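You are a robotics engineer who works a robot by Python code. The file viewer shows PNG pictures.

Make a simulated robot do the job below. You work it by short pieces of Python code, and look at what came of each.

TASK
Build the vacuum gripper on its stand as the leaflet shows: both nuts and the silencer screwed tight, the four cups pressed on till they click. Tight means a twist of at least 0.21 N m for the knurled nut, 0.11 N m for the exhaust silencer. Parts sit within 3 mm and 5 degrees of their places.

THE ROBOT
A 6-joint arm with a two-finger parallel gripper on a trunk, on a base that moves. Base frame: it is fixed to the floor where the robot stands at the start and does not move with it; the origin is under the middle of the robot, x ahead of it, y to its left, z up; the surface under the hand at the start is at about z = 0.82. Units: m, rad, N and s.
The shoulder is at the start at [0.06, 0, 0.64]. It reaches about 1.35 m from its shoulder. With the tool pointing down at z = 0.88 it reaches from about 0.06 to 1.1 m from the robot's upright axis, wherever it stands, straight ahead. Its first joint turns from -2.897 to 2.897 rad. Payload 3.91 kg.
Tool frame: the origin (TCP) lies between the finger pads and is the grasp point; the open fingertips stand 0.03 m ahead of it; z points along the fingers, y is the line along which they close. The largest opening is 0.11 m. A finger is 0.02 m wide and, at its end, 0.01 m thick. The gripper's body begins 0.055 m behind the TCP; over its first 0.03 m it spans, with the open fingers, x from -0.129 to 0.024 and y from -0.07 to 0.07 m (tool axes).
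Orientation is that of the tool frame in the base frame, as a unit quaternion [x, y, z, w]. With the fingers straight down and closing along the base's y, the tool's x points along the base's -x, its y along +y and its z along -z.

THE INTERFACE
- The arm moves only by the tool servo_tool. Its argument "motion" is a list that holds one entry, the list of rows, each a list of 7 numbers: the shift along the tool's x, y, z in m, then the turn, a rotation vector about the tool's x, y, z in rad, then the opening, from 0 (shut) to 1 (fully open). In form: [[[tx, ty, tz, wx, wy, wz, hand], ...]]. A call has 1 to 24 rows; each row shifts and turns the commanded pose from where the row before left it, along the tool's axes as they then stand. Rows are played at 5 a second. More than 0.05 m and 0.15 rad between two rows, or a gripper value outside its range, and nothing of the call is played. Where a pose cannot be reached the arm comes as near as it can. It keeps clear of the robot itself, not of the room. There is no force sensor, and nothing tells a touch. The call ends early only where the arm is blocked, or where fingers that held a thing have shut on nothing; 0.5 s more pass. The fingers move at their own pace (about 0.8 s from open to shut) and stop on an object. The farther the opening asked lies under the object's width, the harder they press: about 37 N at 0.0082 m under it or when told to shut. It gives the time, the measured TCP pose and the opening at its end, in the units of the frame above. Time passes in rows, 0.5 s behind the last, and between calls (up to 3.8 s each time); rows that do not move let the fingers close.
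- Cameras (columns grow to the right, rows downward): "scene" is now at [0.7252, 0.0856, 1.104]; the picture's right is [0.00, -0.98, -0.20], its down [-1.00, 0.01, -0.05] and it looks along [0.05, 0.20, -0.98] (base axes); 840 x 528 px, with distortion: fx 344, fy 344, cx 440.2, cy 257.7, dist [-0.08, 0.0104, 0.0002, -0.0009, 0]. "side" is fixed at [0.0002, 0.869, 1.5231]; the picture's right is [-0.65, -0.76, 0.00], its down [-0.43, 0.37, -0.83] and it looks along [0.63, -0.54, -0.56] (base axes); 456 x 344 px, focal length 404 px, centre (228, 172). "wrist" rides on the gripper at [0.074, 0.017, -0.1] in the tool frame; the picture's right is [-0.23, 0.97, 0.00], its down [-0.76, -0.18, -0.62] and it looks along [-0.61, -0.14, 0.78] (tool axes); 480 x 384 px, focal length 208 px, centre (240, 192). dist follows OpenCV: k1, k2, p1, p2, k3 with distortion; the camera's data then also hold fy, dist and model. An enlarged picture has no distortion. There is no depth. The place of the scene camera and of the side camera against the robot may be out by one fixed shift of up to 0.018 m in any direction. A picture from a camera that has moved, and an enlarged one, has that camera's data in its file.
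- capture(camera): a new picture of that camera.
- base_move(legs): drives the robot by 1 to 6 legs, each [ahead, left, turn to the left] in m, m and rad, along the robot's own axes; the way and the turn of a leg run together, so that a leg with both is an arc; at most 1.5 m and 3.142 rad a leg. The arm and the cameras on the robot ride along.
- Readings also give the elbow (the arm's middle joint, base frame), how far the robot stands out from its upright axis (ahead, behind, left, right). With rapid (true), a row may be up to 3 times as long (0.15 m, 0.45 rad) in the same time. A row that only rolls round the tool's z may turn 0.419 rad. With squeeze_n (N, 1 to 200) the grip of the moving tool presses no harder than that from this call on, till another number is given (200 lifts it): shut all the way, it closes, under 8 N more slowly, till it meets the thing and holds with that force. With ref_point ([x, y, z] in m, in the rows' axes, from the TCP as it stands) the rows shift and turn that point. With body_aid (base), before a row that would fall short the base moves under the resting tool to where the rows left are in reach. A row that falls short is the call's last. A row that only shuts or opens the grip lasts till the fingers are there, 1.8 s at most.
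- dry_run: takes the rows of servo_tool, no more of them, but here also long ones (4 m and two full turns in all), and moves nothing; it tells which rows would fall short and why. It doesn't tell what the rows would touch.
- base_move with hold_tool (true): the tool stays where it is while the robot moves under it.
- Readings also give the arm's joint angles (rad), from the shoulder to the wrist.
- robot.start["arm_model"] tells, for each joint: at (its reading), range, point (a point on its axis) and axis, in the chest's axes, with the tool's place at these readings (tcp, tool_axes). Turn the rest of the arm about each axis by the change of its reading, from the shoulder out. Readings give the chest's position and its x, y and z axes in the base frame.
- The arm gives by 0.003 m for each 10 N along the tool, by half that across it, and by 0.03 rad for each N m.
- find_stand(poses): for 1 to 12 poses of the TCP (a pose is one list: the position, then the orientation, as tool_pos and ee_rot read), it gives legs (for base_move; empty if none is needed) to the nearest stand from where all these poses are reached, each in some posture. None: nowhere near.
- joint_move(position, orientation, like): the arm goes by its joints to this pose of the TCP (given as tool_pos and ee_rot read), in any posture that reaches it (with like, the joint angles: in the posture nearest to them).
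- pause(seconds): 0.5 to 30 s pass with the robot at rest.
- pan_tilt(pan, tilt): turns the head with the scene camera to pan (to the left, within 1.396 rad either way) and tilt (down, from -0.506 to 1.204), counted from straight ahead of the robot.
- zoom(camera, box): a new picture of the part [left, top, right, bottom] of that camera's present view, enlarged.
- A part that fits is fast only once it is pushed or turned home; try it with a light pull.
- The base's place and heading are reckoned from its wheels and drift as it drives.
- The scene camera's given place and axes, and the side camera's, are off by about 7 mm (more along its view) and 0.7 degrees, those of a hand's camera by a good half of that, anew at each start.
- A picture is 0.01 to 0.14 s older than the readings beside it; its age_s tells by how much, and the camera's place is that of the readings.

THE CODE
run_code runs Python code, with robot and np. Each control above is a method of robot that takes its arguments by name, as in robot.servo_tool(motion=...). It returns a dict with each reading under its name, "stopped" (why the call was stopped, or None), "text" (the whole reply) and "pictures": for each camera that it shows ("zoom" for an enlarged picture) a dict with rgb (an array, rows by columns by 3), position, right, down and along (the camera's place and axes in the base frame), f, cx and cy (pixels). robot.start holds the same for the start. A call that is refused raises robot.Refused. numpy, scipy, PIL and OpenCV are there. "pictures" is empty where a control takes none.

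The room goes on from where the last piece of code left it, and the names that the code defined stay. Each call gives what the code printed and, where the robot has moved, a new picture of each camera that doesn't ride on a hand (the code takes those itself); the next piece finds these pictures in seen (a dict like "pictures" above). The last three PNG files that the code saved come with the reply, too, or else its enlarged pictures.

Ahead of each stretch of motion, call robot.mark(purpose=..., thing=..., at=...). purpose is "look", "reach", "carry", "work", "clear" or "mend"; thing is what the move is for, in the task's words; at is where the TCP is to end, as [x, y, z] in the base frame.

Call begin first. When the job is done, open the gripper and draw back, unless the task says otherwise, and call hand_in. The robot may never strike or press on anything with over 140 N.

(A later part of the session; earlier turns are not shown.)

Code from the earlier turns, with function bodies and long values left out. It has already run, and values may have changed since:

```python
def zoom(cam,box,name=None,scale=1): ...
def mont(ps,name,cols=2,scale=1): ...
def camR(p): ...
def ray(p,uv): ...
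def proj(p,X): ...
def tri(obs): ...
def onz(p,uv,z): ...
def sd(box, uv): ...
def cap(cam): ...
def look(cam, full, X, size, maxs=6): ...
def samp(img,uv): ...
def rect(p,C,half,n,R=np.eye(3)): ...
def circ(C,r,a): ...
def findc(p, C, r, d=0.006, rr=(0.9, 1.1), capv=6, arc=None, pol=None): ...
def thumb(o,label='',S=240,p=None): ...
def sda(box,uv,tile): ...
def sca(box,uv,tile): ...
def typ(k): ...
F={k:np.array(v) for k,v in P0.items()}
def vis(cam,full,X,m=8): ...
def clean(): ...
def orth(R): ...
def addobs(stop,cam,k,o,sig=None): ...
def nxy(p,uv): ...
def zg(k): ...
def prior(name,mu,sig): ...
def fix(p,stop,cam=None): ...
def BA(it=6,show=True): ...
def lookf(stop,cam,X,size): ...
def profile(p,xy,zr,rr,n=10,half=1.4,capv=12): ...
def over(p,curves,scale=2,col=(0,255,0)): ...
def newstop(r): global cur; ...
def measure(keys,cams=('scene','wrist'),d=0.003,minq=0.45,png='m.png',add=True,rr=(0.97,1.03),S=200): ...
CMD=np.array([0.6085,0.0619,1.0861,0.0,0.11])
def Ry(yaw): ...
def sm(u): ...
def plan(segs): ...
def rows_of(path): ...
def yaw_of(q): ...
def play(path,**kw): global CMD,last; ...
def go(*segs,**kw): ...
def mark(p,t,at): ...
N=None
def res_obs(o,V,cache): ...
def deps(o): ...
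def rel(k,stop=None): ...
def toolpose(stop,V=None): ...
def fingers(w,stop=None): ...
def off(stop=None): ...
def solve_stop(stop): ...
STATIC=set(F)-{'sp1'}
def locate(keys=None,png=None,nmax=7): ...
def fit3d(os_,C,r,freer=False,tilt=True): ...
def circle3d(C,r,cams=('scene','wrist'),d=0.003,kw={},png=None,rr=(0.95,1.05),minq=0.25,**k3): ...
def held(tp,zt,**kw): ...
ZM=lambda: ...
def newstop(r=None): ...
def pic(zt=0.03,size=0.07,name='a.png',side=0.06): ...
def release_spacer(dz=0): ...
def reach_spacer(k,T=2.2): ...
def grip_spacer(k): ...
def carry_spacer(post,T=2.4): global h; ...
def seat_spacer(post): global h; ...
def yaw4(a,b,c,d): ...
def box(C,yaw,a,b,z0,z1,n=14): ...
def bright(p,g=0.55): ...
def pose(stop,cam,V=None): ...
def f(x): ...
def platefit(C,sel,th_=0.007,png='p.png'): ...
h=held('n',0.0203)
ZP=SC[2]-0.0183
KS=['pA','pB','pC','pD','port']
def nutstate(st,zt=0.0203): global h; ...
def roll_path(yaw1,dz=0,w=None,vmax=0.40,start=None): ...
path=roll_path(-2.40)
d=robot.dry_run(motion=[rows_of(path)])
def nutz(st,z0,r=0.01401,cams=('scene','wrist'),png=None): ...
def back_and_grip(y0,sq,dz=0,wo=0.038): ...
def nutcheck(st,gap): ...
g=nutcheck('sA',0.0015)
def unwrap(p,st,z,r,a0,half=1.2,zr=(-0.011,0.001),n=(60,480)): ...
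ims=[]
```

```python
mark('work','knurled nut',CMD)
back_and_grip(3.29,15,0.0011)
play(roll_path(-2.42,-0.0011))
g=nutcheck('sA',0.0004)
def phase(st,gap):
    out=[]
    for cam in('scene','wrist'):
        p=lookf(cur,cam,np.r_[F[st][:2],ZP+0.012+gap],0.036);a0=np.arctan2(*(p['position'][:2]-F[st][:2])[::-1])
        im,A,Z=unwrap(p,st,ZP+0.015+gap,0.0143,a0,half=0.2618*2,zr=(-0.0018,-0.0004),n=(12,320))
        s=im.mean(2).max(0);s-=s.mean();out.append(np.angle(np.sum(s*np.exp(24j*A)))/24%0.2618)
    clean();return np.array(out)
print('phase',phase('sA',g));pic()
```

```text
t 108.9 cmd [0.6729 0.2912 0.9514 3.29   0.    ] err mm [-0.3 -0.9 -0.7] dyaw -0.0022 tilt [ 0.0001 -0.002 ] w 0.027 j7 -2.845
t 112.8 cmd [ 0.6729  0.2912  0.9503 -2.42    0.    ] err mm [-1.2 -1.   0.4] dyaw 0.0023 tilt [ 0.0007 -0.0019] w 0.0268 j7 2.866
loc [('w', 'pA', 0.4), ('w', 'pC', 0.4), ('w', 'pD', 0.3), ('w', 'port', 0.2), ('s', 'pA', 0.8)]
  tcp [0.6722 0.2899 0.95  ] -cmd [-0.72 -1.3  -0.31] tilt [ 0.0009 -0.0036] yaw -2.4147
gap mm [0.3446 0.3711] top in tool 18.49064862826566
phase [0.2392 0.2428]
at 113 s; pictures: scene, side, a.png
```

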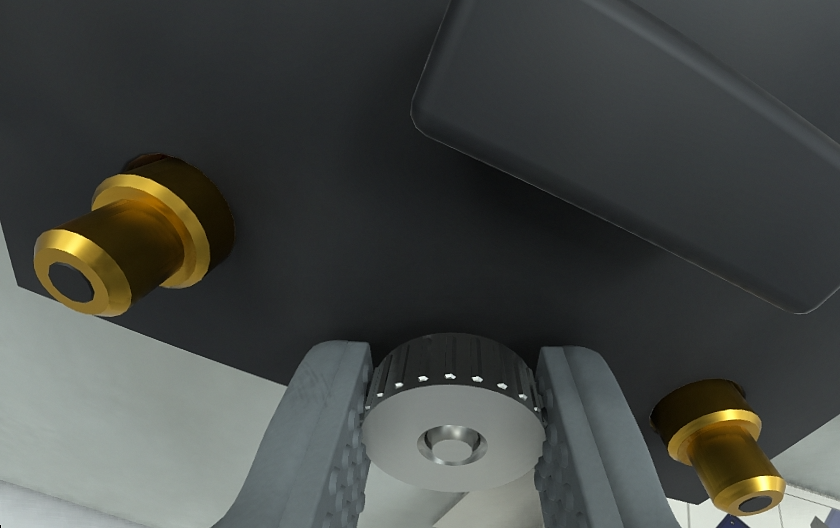

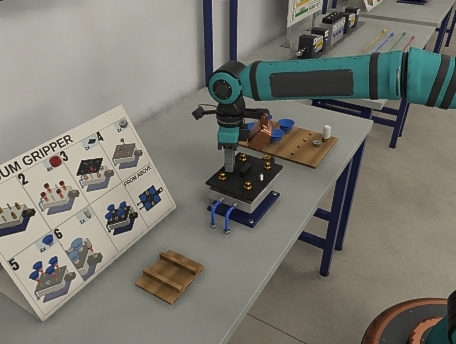

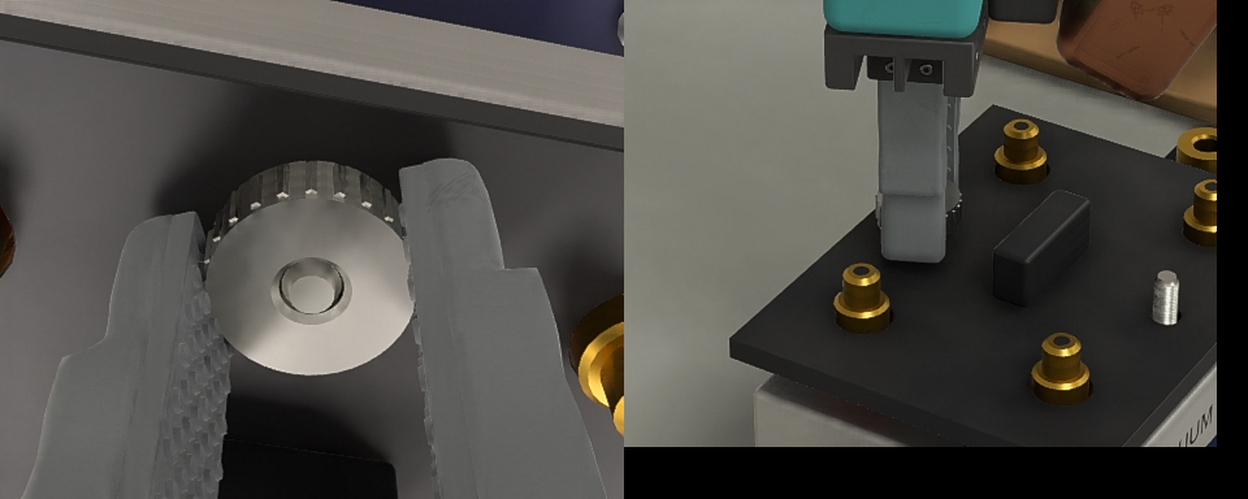

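```python
mark('work','knurled nut',CMD)
back_and_grip(3.29,25,0.0003)
g=nutcheck('sA',0.0004);ph0=phase('sA',g);print('phase',ph0)
play(roll_path(3.29-2.2,-0.0004,vmax=0.25))
g=nutcheck('sA',0.0);print('phase',phase('sA',g),'if no slip',(ph0-2.2)%0.2618);pic()
```

```text
t 117.9 cmd [0.6729 0.2912 0.9506 3.29   0.    ] err mm [-0.7 -0.6 -0.3] dyaw 0.0018 tilt [ 0.0002 -0.002 ] w 0.0267 j7 -2.847
loc [('w', 'pA', 0.2), ('w', 'pC', 0.3), ('w', 'port', 0.2), ('s', 'pC', 0.4)]
  tcp [0.6727 0.2903 0.9497] -cmd [-0.2  -0.93 -0.92] tilt [ 0.0001 -0.001 ] yaw -2.9953
gap mm [0.3757 0.3861] top in tool 18.16003868319971
phase [0.2323 0.2342]
t 120.4 cmd [0.6729 0.2912 0.9502 1.09   0.    ] err mm [ 0.1 -0.9 -0.5] dyaw 0.0039 tilt [-0.0051 -0.0031] w 0.0266 j7 -0.649
loc [('w', 'pA', 0.3), ('w', 'pC', 0.2), ('w', 'pD', 0.3), ('s', 'pC', 0.8), ('s', 'pD', 0.3)]
  tcp [0.6729 0.2904 0.9493] -cmd [ 0.02 -0.86 -0.9 ] tilt [-0.0053 -0.0029] yaw 1.0972
gap mm [-0.0728 -0.0574] top in tool 18.22544627396583
phase [0.1268 0.109 ] if no slip [0.1267 0.1286]
at 120 s; pictures: scene, side, a.png
```

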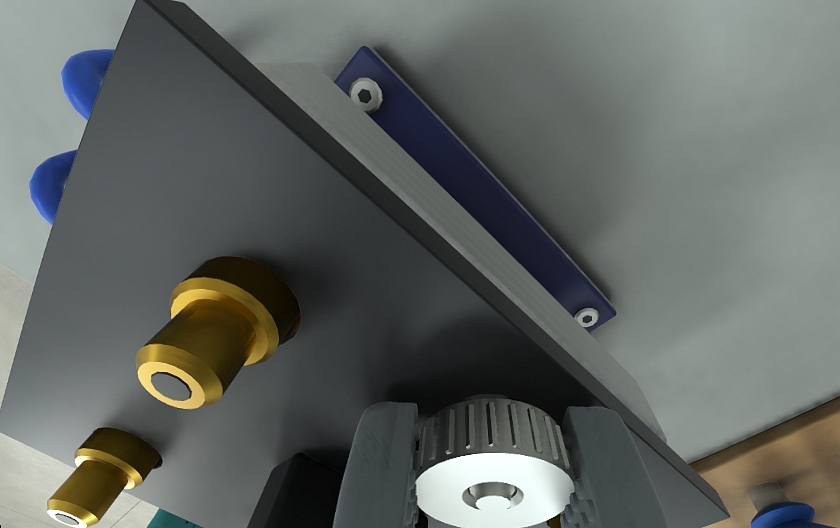

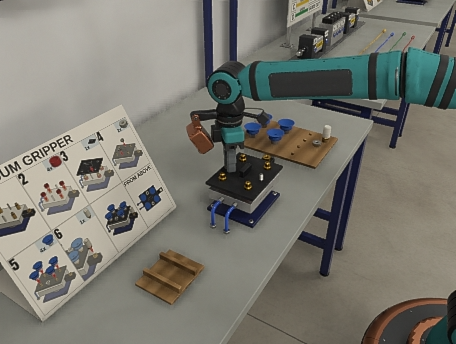

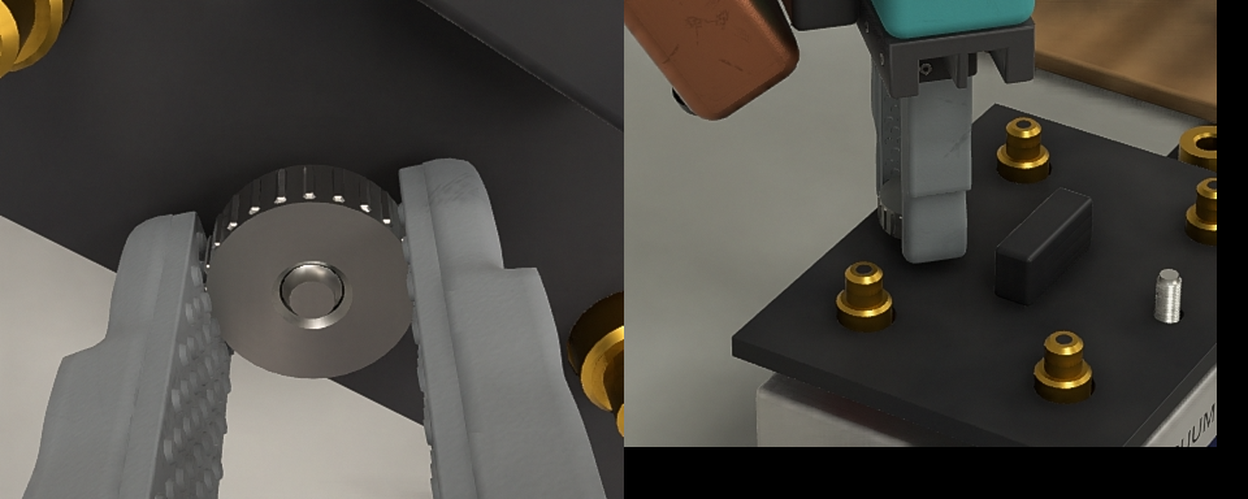

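```python
ph0=phase('sA',g)
play(roll_path(CMD[3]-0.654,0,vmax=0.15))
g=nutcheck('sA',0.0);print('phase',phase('sA',g),'was',ph0,'if no slip',(ph0-0.654)%0.2618);pic()
```

```text
t 121.9 cmd [0.6729 0.2912 0.9502 0.436  0.    ] err mm [ 0.3 -1.  -0.8] dyaw 0.0055 tilt [-0.0043  0.0011] w 0.0273 j7 0.003
loc [('w', 'pA', 0.2), ('w', 'pB', 0.3), ('w', 'pC', 0.2), ('w', 'pD', 0.3), ('w', 'port', 0.3), ('s', 'port', 0.2)]
  tcp [0.6731 0.2903 0.949 ] -cmd [ 0.25 -0.91 -1.21] tilt [-0.0033 -0.0001] yaw 0.4421
gap mm [-0.1392 -0.091 ] top in tool 17.96673396606807
phase [0.1879 0.2049] was [0.1267 0.1093] if no slip [0.2581 0.2407]
at 122 s; pictures: scene, side, a.png
```

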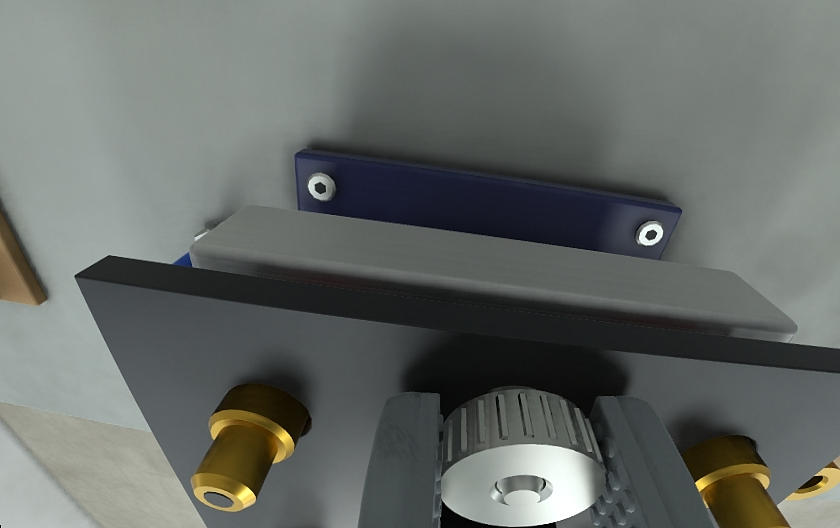

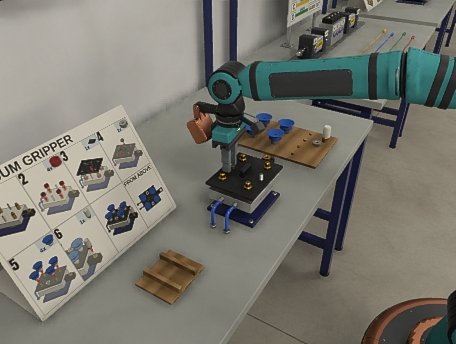

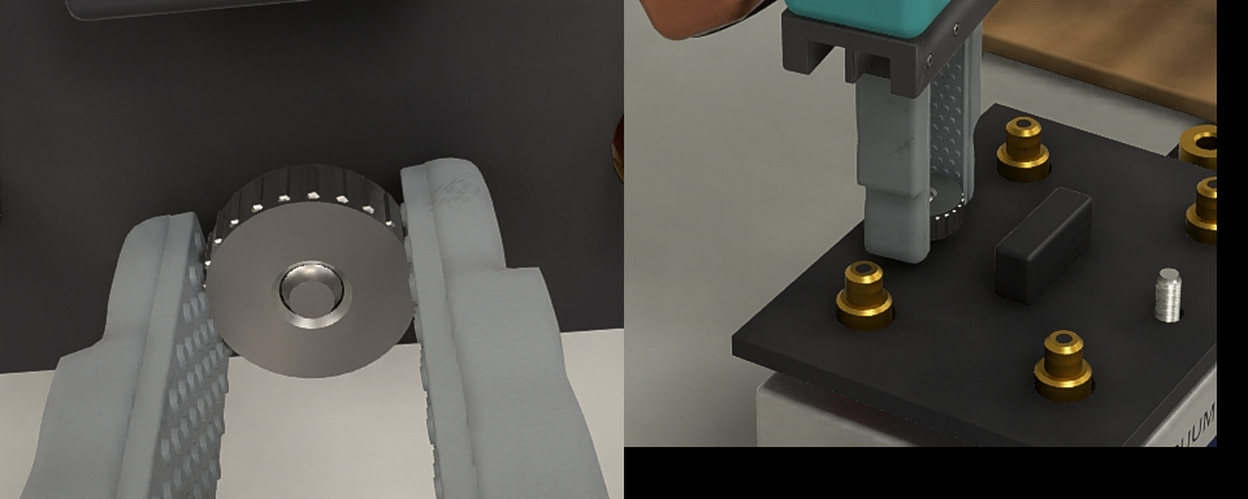

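```python
ph0=phase('sA',g);X=np.r_[F['sA'][:2],ZP+0.012];s0=lookf(cur,'side',X,0.03)
play(np.vstack([CMD,roll_path(CMD[3]-0.393,0,vmax=0.15)]),squeeze_n=32)
g=nutcheck('sA',0.0);print('phase',phase('sA',g),'was',ph0,'if no slip',(ph0-0.393)%0.2618)
s1=lookf(cur,'side',X,0.03)
mont([s['rgb'][112:232,168:288] for s in(s0,s1)],'a.png',scale=5);clean()
```

```text
t 123.1 cmd [0.6729 0.2912 0.9502 0.043  0.    ] err mm [-0.2 -1.  -1. ] dyaw 0.0090 tilt [-0.0019 -0.0021] w 0.0266 j7 0.393
loc [('w', 'pA', 0.2), ('w', 'pB', 0.3), ('w', 'pC', 0.3), ('w', 'port', 0.1)]
  tcp [0.6724 0.2902 0.9488] -cmd [-0.47 -1.02 -1.44] tilt [-0.0013 -0.0031] yaw 0.0589
gap mm [-0.1396 -0.095 ] top in tool 17.73684977176737
phase [0.1302 0.1379] was [0.1878 0.2049] if no slip [0.0566 0.0737]
at 123 s; pictures: scene, side, a.png
```

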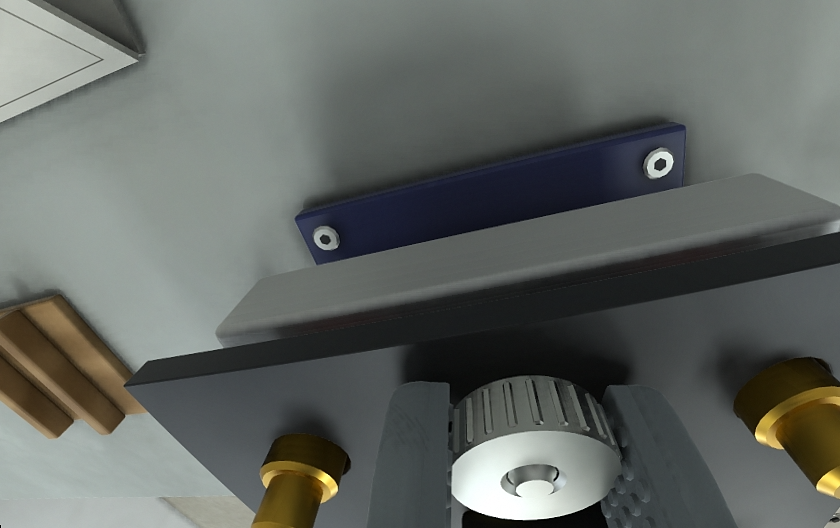

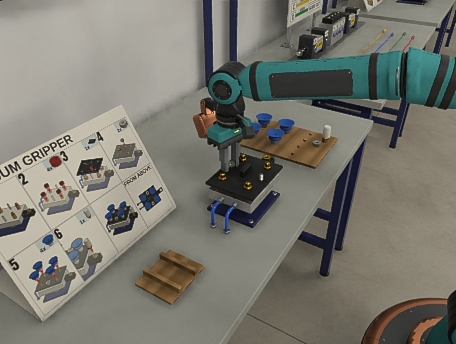

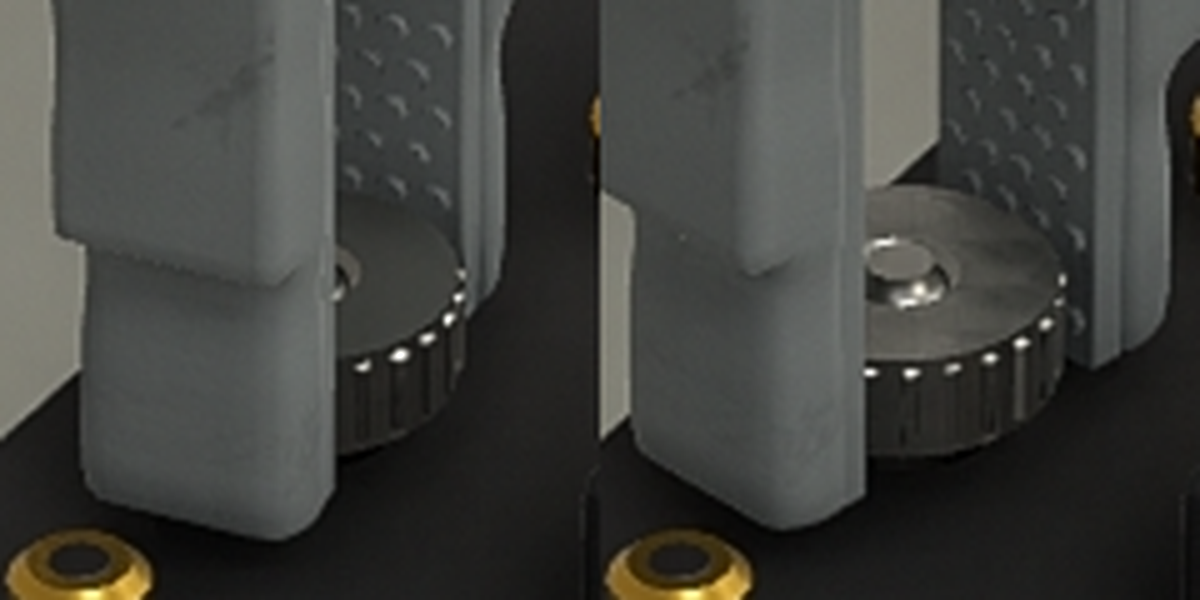

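```python
phA=phase('sA',g);gA=g
def tz(u,a=0.15):
    u=np.clip(u,0,1);v=1/(1-a)
    return v*u*u/(2*a) if u<a else (1-v*(1-u)**2/(2*a) if u>1-a else v*(u-a/2))
def plan(segs):
    c=CMD.copy();t=0;L=[]
    for tg,T,ov in segs:
        n=np.array([c[i] if v is None else v for i,v in enumerate(tg)],float);t0=max(0,t-ov);L.append((t0,T,n-c));t=max(t,t0+T);c=n
    N_=int(np.ceil(t/0.2-1e-6));ts=np.arange(1,N_+1)*t/N_
    pr=lambda u:np.array([sm(u)]*3+[tz(u),sm(u)])
    return np.array([CMD+sum(d*pr((x-t0)/T) for t0,T,d in L) for x in ts])
mark('clear','knurled nut',[CMD[0],CMD[1],0.982])
go(([N,N,N,N,0.040],0.2,0),([N,N,0.982,N,N],0.6,0))
OFF=np.array([0.0003,0.001,-0.0008])
tg=F['n2']+[0,0,0.0205]+OFF
mark('reach','knurled nut',tg)
path=plan([([tg[0],tg[1],N,N,N],3.0,0),([N,N,N,2.3,N],3.7,3.0),([N,N,0.93,N,N],1.0,1.7),([N,N,tg[2],N,N],1.2,0.7)])
d=robot.dry_run(motion=[rows_of(path)]);print(d['text']);assert 'every row' in d['text']
print(path[-9:])
```

```text
t 124.6 cmd [0.6729 0.2912 0.982  0.043  0.04  ] err mm [-2.2  1.4 -0.8] dyaw -0.0010 tilt [ 0.0041 -0.0059] w 0.0404 j7 0.407
every row is in reach
[[ 0.6825 -0.0787  0.9483  1.7097  0.04  ]
 [ 0.6829 -0.0926  0.9354  1.8533  0.04  ]
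 [ 0.683  -0.0976  0.93    1.9968  0.04  ]
 [ 0.683  -0.0976  0.9251  2.1384  0.04  ]
 [ 0.683  -0.0976  0.9129  2.2418  0.04  ]
 [ 0.683  -0.0976  0.897   2.2935  0.04  ]
 [ 0.683  -0.0976  0.8811  2.3     0.04  ]
 [ 0.683  -0.0976  0.8689  2.3     0.04  ]
 [ 0.683  -0.0976  0.864   2.3     0.04  ]]
at 125 s; pictures: scene, side, 690_zoom.png, 691_zoom.png
```

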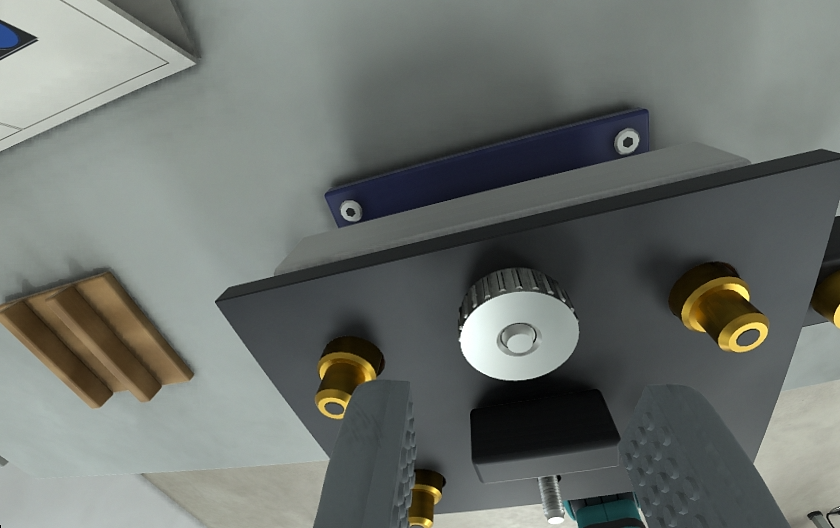

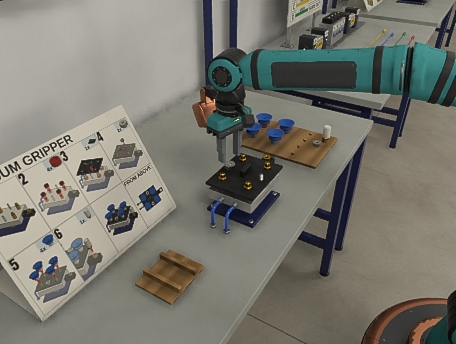

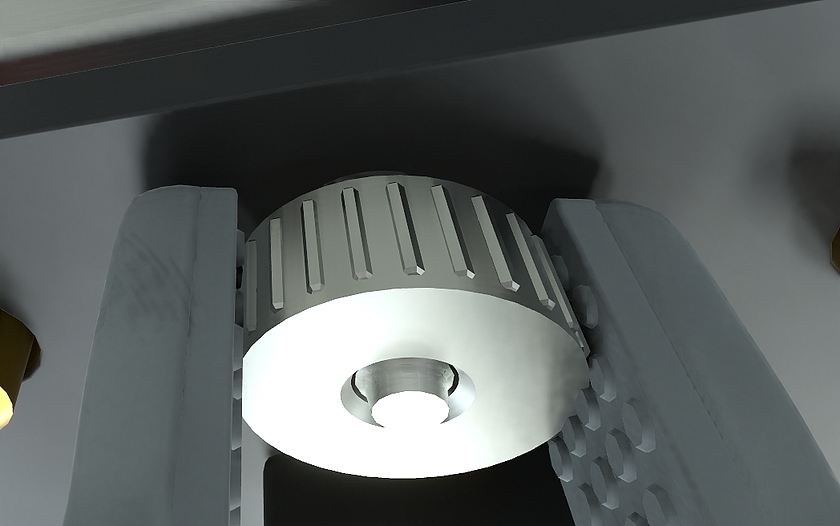

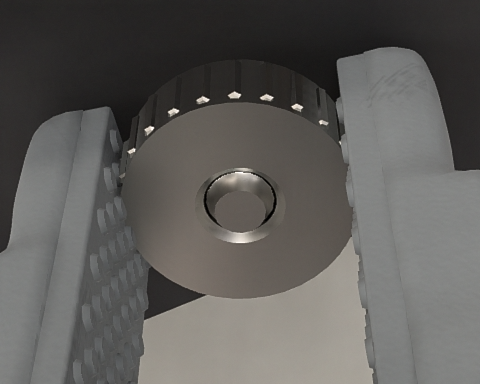

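```python
g=nutcheck('sA',0.0);print('phase',phase('sA',g),'was',phA)
play(path)
newstop();locate(['n2','sil','c1','c3']);print(rel('n2')*1e3);pic()
```

```text
loc [('w', 'pA', 0.2), ('w', 'pB', 0.2), ('w', 'pC', 0.2), ('w', 'port', 0.2), ('s', 'pA', 0.5), ('s', 'pC', 0.5)]
  tcp [0.6709 0.2924 0.981 ] -cmd [-1.96  1.13 -1.02] tilt [ 0.0045 -0.0047] yaw 0.0420
gap mm [-0.1592 -0.0675] top in tool 49.94060750504104
phase [0.1408 0.1398] was [0.1303 0.138 ]
t 129.6 cmd [ 0.683  -0.0976  0.864   2.3     0.04  ] err mm [-0.3  0.9 -0.7] dyaw 0.0055 tilt [-0.0018  0.0008] w 0.0404 j7 -2.461
loc [('w', 'n2', 0.1), ('w', 'sil', 0.4), ('w', 'c1', 0.1), ('s', 'n2', 0.2)]
  tcp [ 0.6834 -0.0988  0.863 ] -cmd [ 0.44 -1.22 -1.06] tilt [-0.0027  0.0001] yaw 2.3034
[-0.6243  0.3721 18.644 ]
at 130 s; pictures: scene, side, a.png
```

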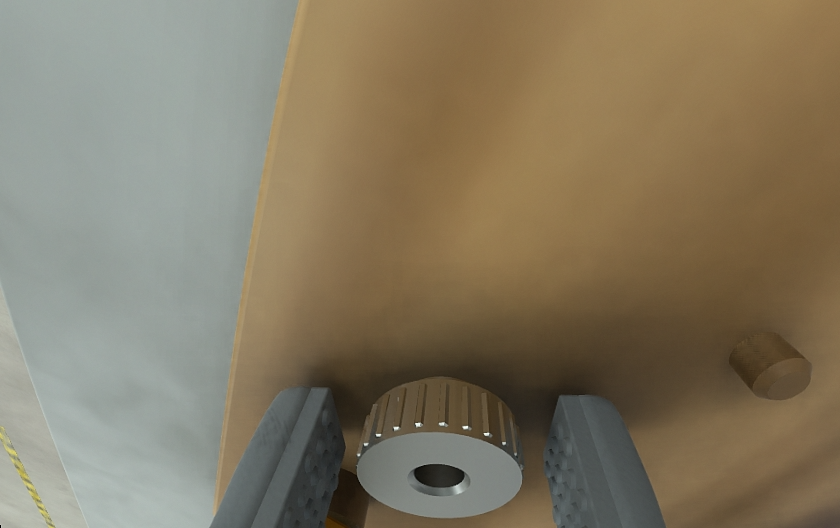

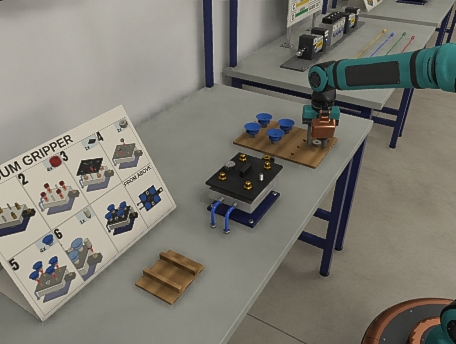

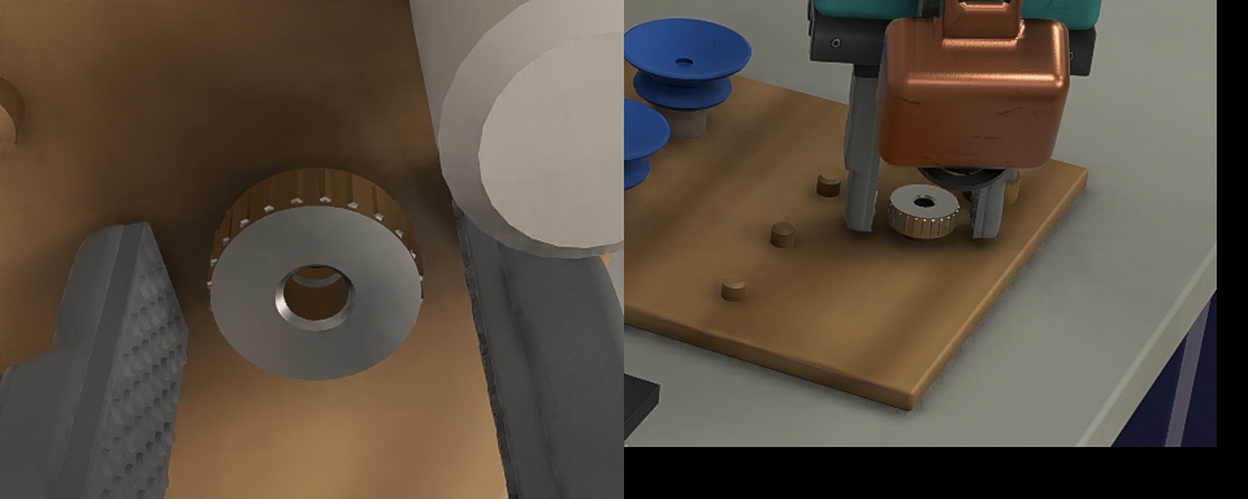

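```python
STATIC.discard('n2')
go(([N,N,N,N,0.0],0.2,0),squeeze_n=15)
assert 0.025<last['width']<0.03
hz=F['sB'][2]+0.0337+0.004;tg=F['sB']+OFF+[0.0006,0,0]
mark('carry','knurled nut',[tg[0],tg[1],0.954])
go(([N,N,hz+0.015,N,N],1.0,0),([tg[0],tg[1],N,3.31,N],2.6,0.5),([N,N,hz,N,N],0.6,0.3))
newstop();locate(['pA','pB','pC','pD','sB','port']);h=held('n',0.0187);print('to stud',(F['sB']-h[:3])*1e3);pic()
```

```text
t 130.8 cmd [ 0.683  -0.0976  0.864   2.3     0.    ] err mm [-0.8 -0.8 -0.5] dyaw 0.0029 tilt [-0.0063  0.0006] w 0.0267 j7 -2.459
t 135.4 cmd [0.5841 0.2627 0.9699 3.31   0.    ] err mm [-0.3 -0.6  0.1] dyaw 0.0019 tilt [-0.0035 -0.0063] w 0.0267 j7 -2.843
loc [('w', 'pB', 0.2), ('w', 'pC', 0.3), ('w', 'pD', 0.3), ('w', 'port', 0.2), ('s', 'pB', 0.6), ('s', 'pD', 0.6), ('s', 'port', 0.2)]
  tcp [0.5831 0.2618 0.9693] -cmd [-0.94 -0.93 -0.66] tilt [-0.0023 -0.0051] yaw -2.9732
held [0.5829 0.2616 0.9506] in tool [-0.16  0.05 18.71] lean [-0.0001  0.0034] rms 0.20 [('scene', 0.88), ('wrist', 0.78)]
to stud [  0.2306   0.0948 -18.3365]
at 135 s; pictures: scene, side, a.png
```

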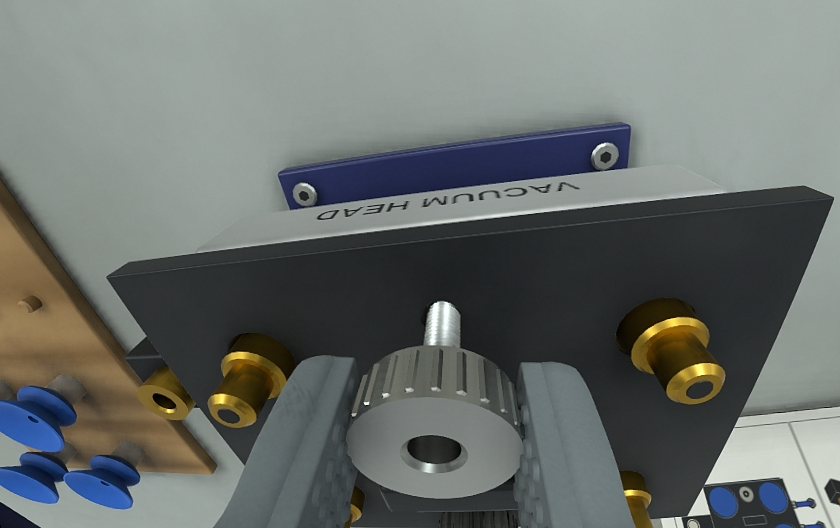

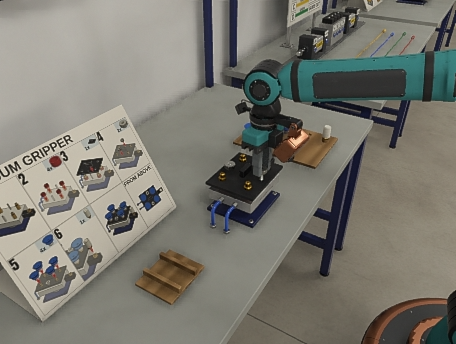

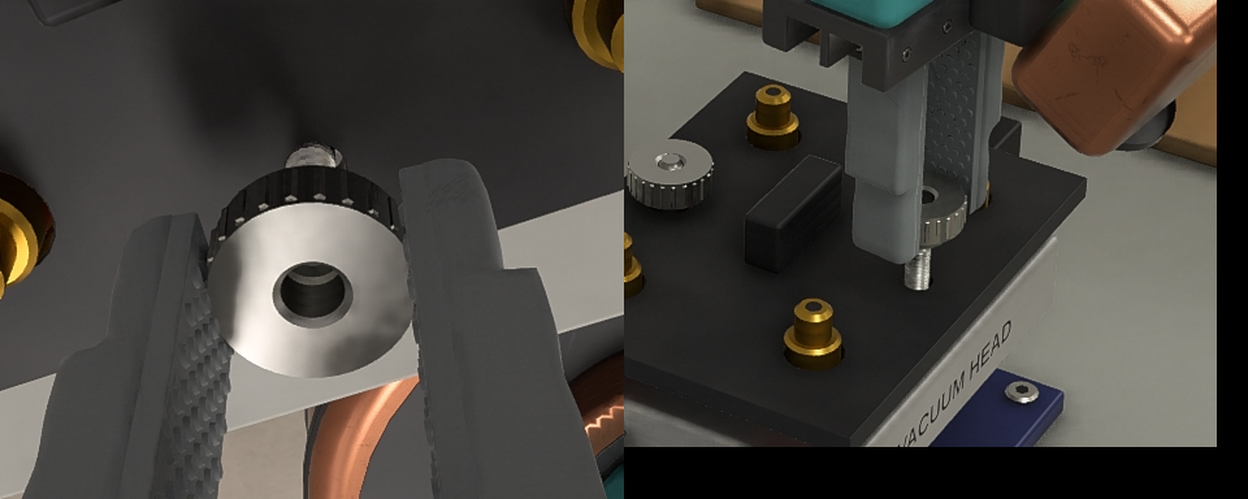

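```python
STATIC.discard('sB')
tg=CMD[:3]+np.r_[(F['sB']-h[:3])[:2],ZP+0.0199-h[2]-0.003]
mark('carry','knurled nut',tg)
go(([tg[0],tg[1],N,N,N],0.2,0),([N,N,tg[2],N,N],1.4,0.2))
nutstate('sB',0.0185);pic()
```

```text
t 136.9 cmd [0.5843 0.2628 0.9524 3.31   0.    ] err mm [ 0.2 -1.4  2.8] dyaw -0.0001 tilt [-0.0015 -0.0061] w 0.0267 j7 -2.843
loc [('w', 'pB', 0.3), ('w', 'pC', 0.3), ('w', 'pD', 0.3), ('w', 'port', 0.2), ('s', 'pB', 0.6), ('s', 'pD', 0.8), ('s', 'port', 0.2)]
  tcp [0.5833 0.2619 0.955 ] -cmd [-0.96 -0.92  2.55] tilt [-0.0017 -0.0046] yaw -2.9732
held [0.5832 0.2617 0.9361] in tool [-0.15  0.06 18.84] lean [0.0001 0.0001] rms 0.20 [('scene', 0.91), ('wrist', 0.8)]
   off stud [-0.    0.01] gap to plate mm 4.98
at 137 s; pictures: scene, side, a.png
```

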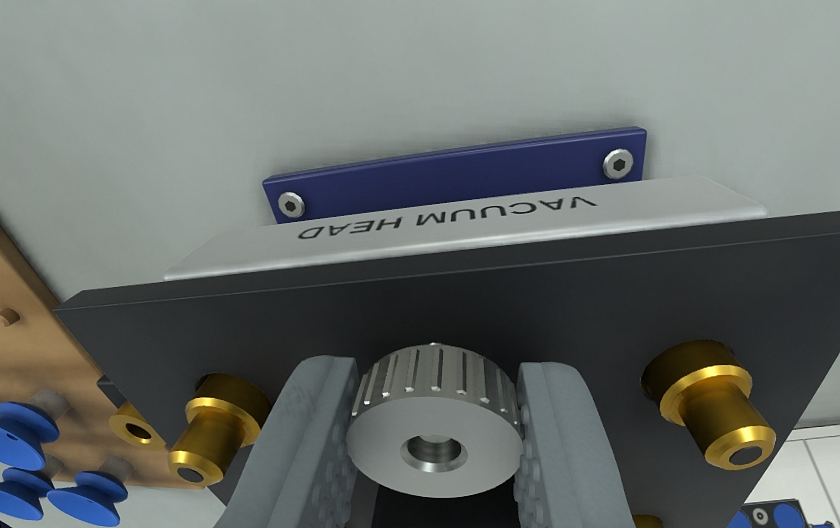

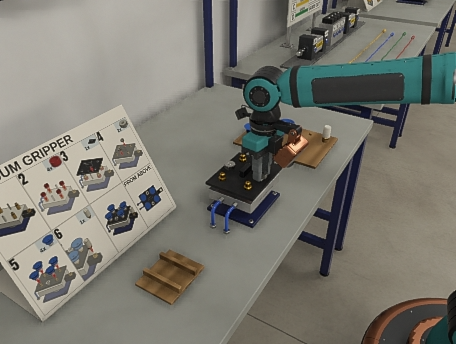

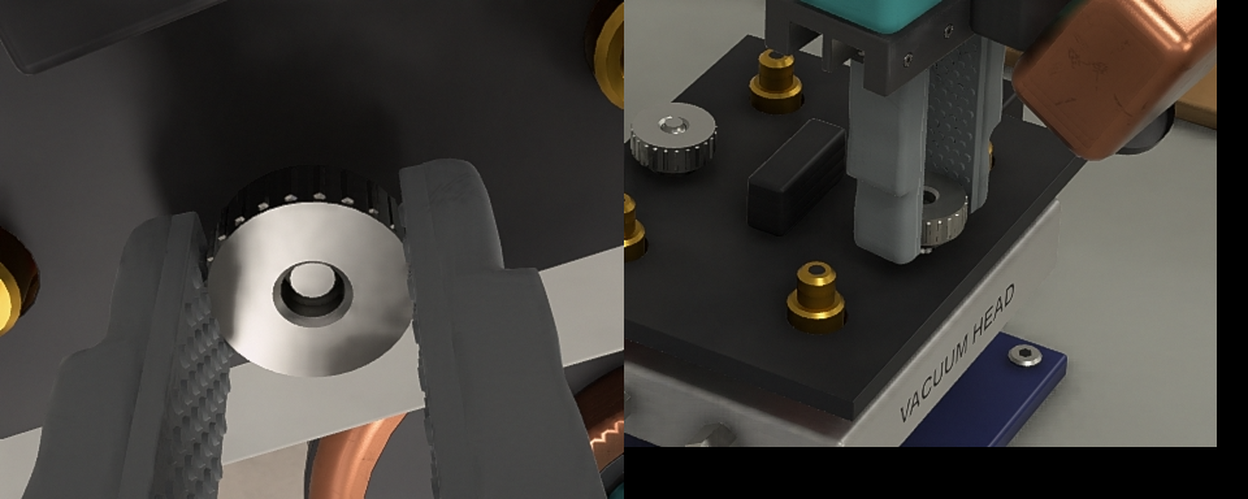

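```python
path=roll_path(-2.40)
d=robot.dry_run(motion=[rows_of(path)]);assert 'every row' in d['text']
mark('work','knurled nut',[CMD[0],CMD[1],0.9503])
play(path);g=nutcheck('sB',0.0038);assert abs(g-0.00385)<0.0003
for i in range(3):
    back_and_grip(3.31,15,0.0004)
    play(roll_path(-2.40,-0.0011))
    g0=g;g=nutcheck('sB',g-0.00114);assert abs(g0-g-0.00114)<0.0003
pic()
```

```text
t 140.8 cmd [ 0.5843  0.2628  0.9524 -2.4     0.    ] err mm [-0.6 -1.1  1.6] dyaw 0.0031 tilt [ 0.0026 -0.0011] w 0.0267 j7 2.866
loc [('w', 'pA', 0.4), ('w', 'pB', 0.3), ('w', 'pD', 0.4), ('w', 'port', 0.2), ('s', 'pB', 0.8)]
  tcp [0.5831 0.2618 0.9534] -cmd [-1.18 -0.93  1.02] tilt [ 0.0035 -0.0018] yaw -2.3934
gap mm [3.8324 3.8207] top in tool 18.453397956125773
t 145.9 cmd [0.5843 0.2628 0.9528 3.31   0.    ] err mm [ 0.6 -1.3 -0.1] dyaw 0.0019 tilt [-0.0038 -0.0023] w 0.0268 j7 -2.848
t 149.8 cmd [ 0.5843  0.2628  0.9517 -2.4     0.    ] err mm [-0.3 -1.2 -0.4] dyaw -0.0006 tilt [0.0019 0.0007] w 0.0267 j7 2.869
loc [('w', 'pA', 0.3), ('w', 'pB', 0.3), ('w', 'pD', 0.4), ('w', 'port', 0.2), ('s', 'pB', 0.9)]
  tcp [0.5839 0.2624 0.9507] -cmd [-0.44 -0.34 -0.99] tilt [0.0021 0.0003] yaw -2.3964
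gap mm [2.7099 2.6937] top in tool 16.876052340911606
t 154.9 cmd [0.5843 0.2628 0.9521 3.31   0.    ] err mm [ 1.  -0.6 -1.6] dyaw 0.0019 tilt [ 0.0002 -0.002 ] w 0.0267 j7 -2.847
t 158.8 cmd [ 0.5843  0.2628  0.951  -2.4     0.    ] err mm [-1.1 -0.7 -1.9] dyaw -0.0025 tilt [ 0.0007 -0.0019] w 0.0266 j7 2.871
loc [('w', 'pA', 0.3), ('w', 'pB', 0.3), ('w', 'pD', 0.4), ('w', 'port', 0.2)]
  tcp [0.5837 0.2624 0.9489] -cmd [-0.57 -0.41 -2.15] tilt [ 0.0017 -0.0024] yaw -2.3939
gap mm [1.5517 1.5622] top in tool 16.153838648272245
t 164.3 cmd [0.5843 0.2628 0.9514 3.31   0.    ] err mm [-1.1 -1.2 -2.2] dyaw 0.0019 tilt [-0.004  -0.0003] w 0.0267 j7 -2.848
t 168.2 cmd [ 0.5843  0.2628  0.9503 -2.4     0.    ] err mm [-0.6 -0.9 -2.2] dyaw -0.0006 tilt [ 0.0007 -0.0019] w 0.0268 j7 2.869
loc [('w', 'pA', 0.3), ('w', 'pB', 0.3), ('w', 'pD', 0.4), ('w', 'port', 0.1)]
  tcp [0.5832 0.2619 0.9478] -cmd [-1.14 -0.9  -2.51] tilt [ 0.0019 -0.0034] yaw -2.3983
gap mm [0.4095 0.4147] top in tool 16.242939740030437
at 168 s; pictures: scene, side, a.png
```

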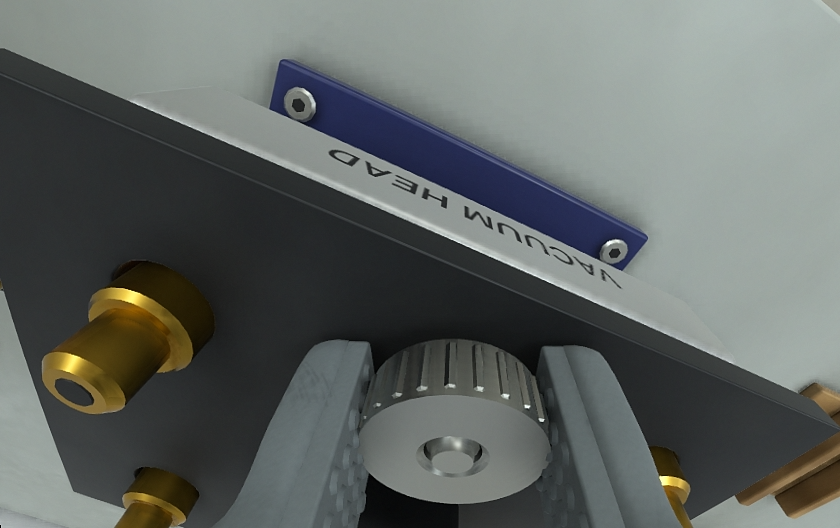

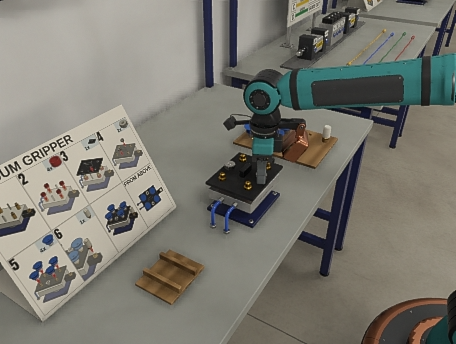

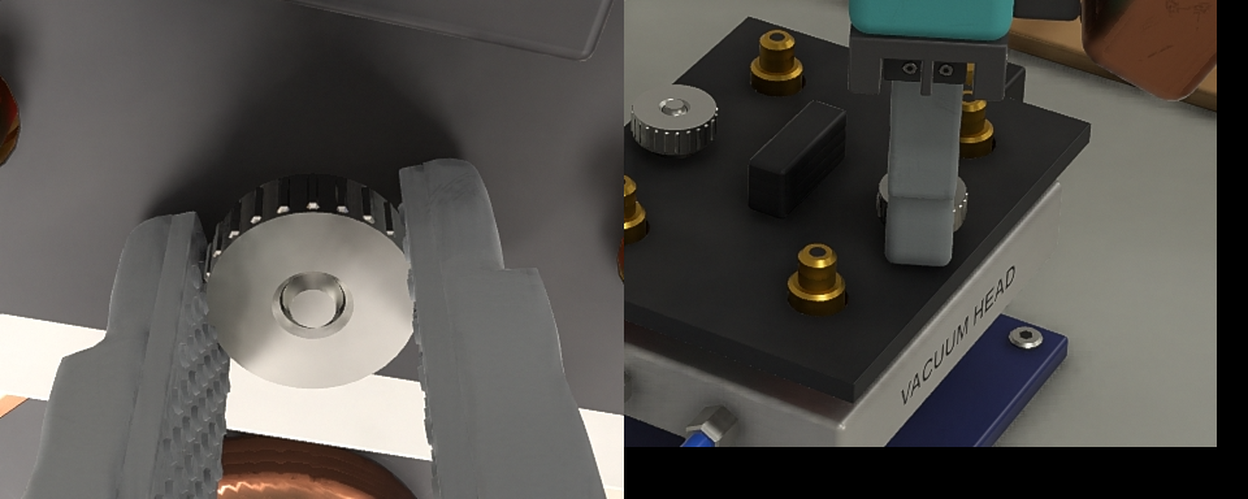

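```python
mark('work','knurled nut',[CMD[0],CMD[1],0.9523])
back_and_grip(3.31,32,0.0025)
g=nutcheck('sB',0.0004);ph0=phase('sB',g);print('phase',ph0)
P=roll_path(3.31-2.45,-0.0005,vmax=0.3);P=np.vstack([P,roll_path(3.31-2.85,0,vmax=0.15,start=P[-1])])
play(P)
g=nutcheck('sB',0.0);print('phase',phase('sB',g),'if no slip',(ph0-2.85)%0.2618);pic()
```

```text
t 173.2 cmd [0.5843 0.2628 0.9528 3.31   0.    ] err mm [-0.8 -1.8 -3.1] dyaw -0.0001 tilt [0.002  0.0002] w 0.0267 j7 -2.845
loc [('w', 'pB', 0.3), ('w', 'pC', 0.3), ('w', 'pD', 0.3), ('w', 'port', 0.2), ('s', 'pB', 0.5), ('s', 'port', 0.1)]
  tcp [0.5833 0.2617 0.9496] -cmd [-0.95 -1.05 -3.17] tilt [-0.      0.0006] yaw -2.9696
gap mm [0.4364 0.4058] top in tool 18.0694136588313
phase [0.256  0.2492]
t 176.5 cmd [0.5843 0.2628 0.9523 0.46   0.    ] err mm [-1.  -1.9 -3.1] dyaw -0.0001 tilt [-0.0039 -0.0009] w 0.0267 j7 0.002
loc [('w', 'pB', 0.2), ('w', 'pD', 0.2), ('w', 'port', 0.1), ('s', 'pD', 0.9)]
  tcp [0.5831 0.2616 0.9491] -cmd [-1.23 -1.22 -3.21] tilt [-0.0023  0.0006] yaw 0.4661
gap mm [-0.1415 -0.1124] top in tool 18.08080066457918
phase [0.0114 0.0103] if no slip [0.024  0.0172]
at 176 s; pictures: scene, side, a.png
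```

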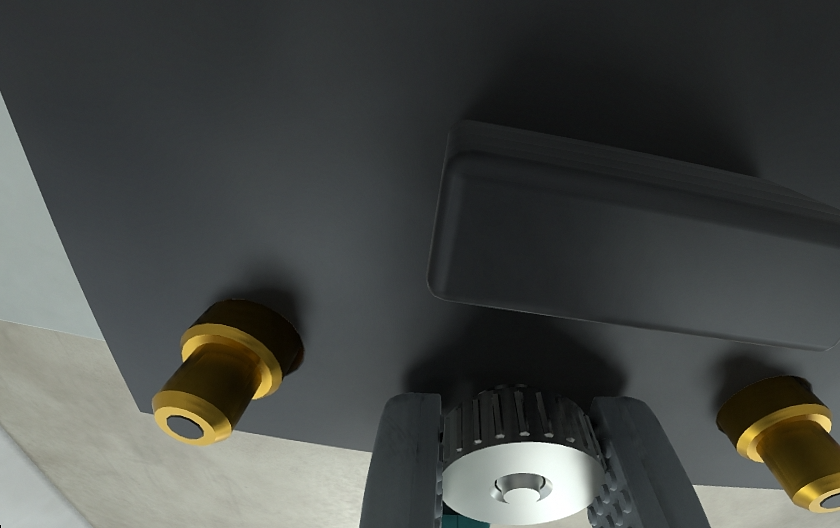

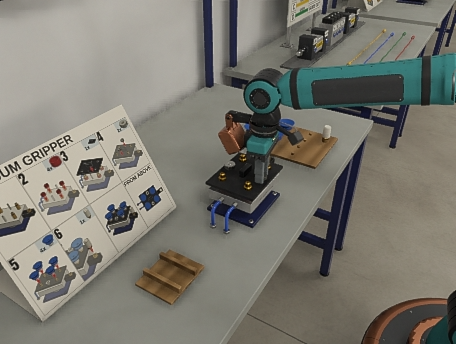

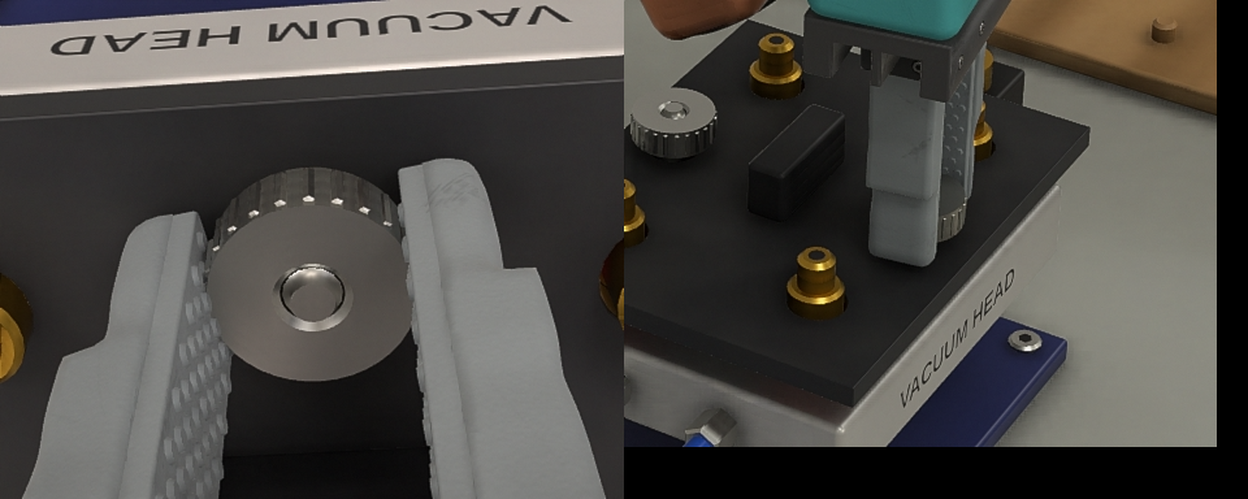

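```python
ph0=phase('sB',g);X=np.r_[F['sB'][:2],ZP+0.012];s0=lookf(cur,'side',X,0.03)
play(roll_path(CMD[3]-0.393,0,vmax=0.15))
g=nutcheck('sB',0.0);phB=phase('sB',g);print('phase',phB,'was',ph0,'if no slip',(ph0-0.393)%0.2618)
s1=lookf(cur,'side',X,0.03)
mont([s['rgb'][112:232,168:288] for s in(s0,s1)],'a.png',scale=5)
for k in('c1','c2'):
    p=lookf(cur,'side',F[k]-[0,0,0.02],0.05);print(k,F[k],[tuple(map(float,x)) for x in profile(p,F[k],(0.822,0.84),(0.009,0.014),n=2)])
mont([p['rgb'][72:272,108:348]],'b.png',cols=1,scale=4);clean()
```

```text
t 177.5 cmd [0.5843 0.2628 0.9523 0.067  0.    ] err mm [-0.4 -0.2 -2.3] dyaw 0.0050 tilt [ 0.0041 -0.0039] w 0.0267 j7 0.396
loc [('w', 'pB', 0.2), ('w', 'pD', 0.2), ('w', 'port', 0.1), ('s', 'pD', 0.6)]
  tcp [0.584  0.2618 0.949 ] -cmd [-0.34 -0.96 -3.31] tilt [ 0.0021 -0.0038] yaw 0.0783
gap mm [-0.1647 -0.1568] top in tool 18.010714902340187
phase [0.0747 0.0756] was [0.0115 0.0105] if no slip [0.1421 0.1411]
c1 [ 0.7869 -0.0091  0.8683] [(839.6, 9.8, 1.4), (839.0, 9.0, 1.4)]
c2 [0.8678 0.0167 0.8683] [(837.6, 9.0, 0.9), (838.2, 10.1, 0.8)]
at 177 s; pictures: scene, side, a.png, b.png
```

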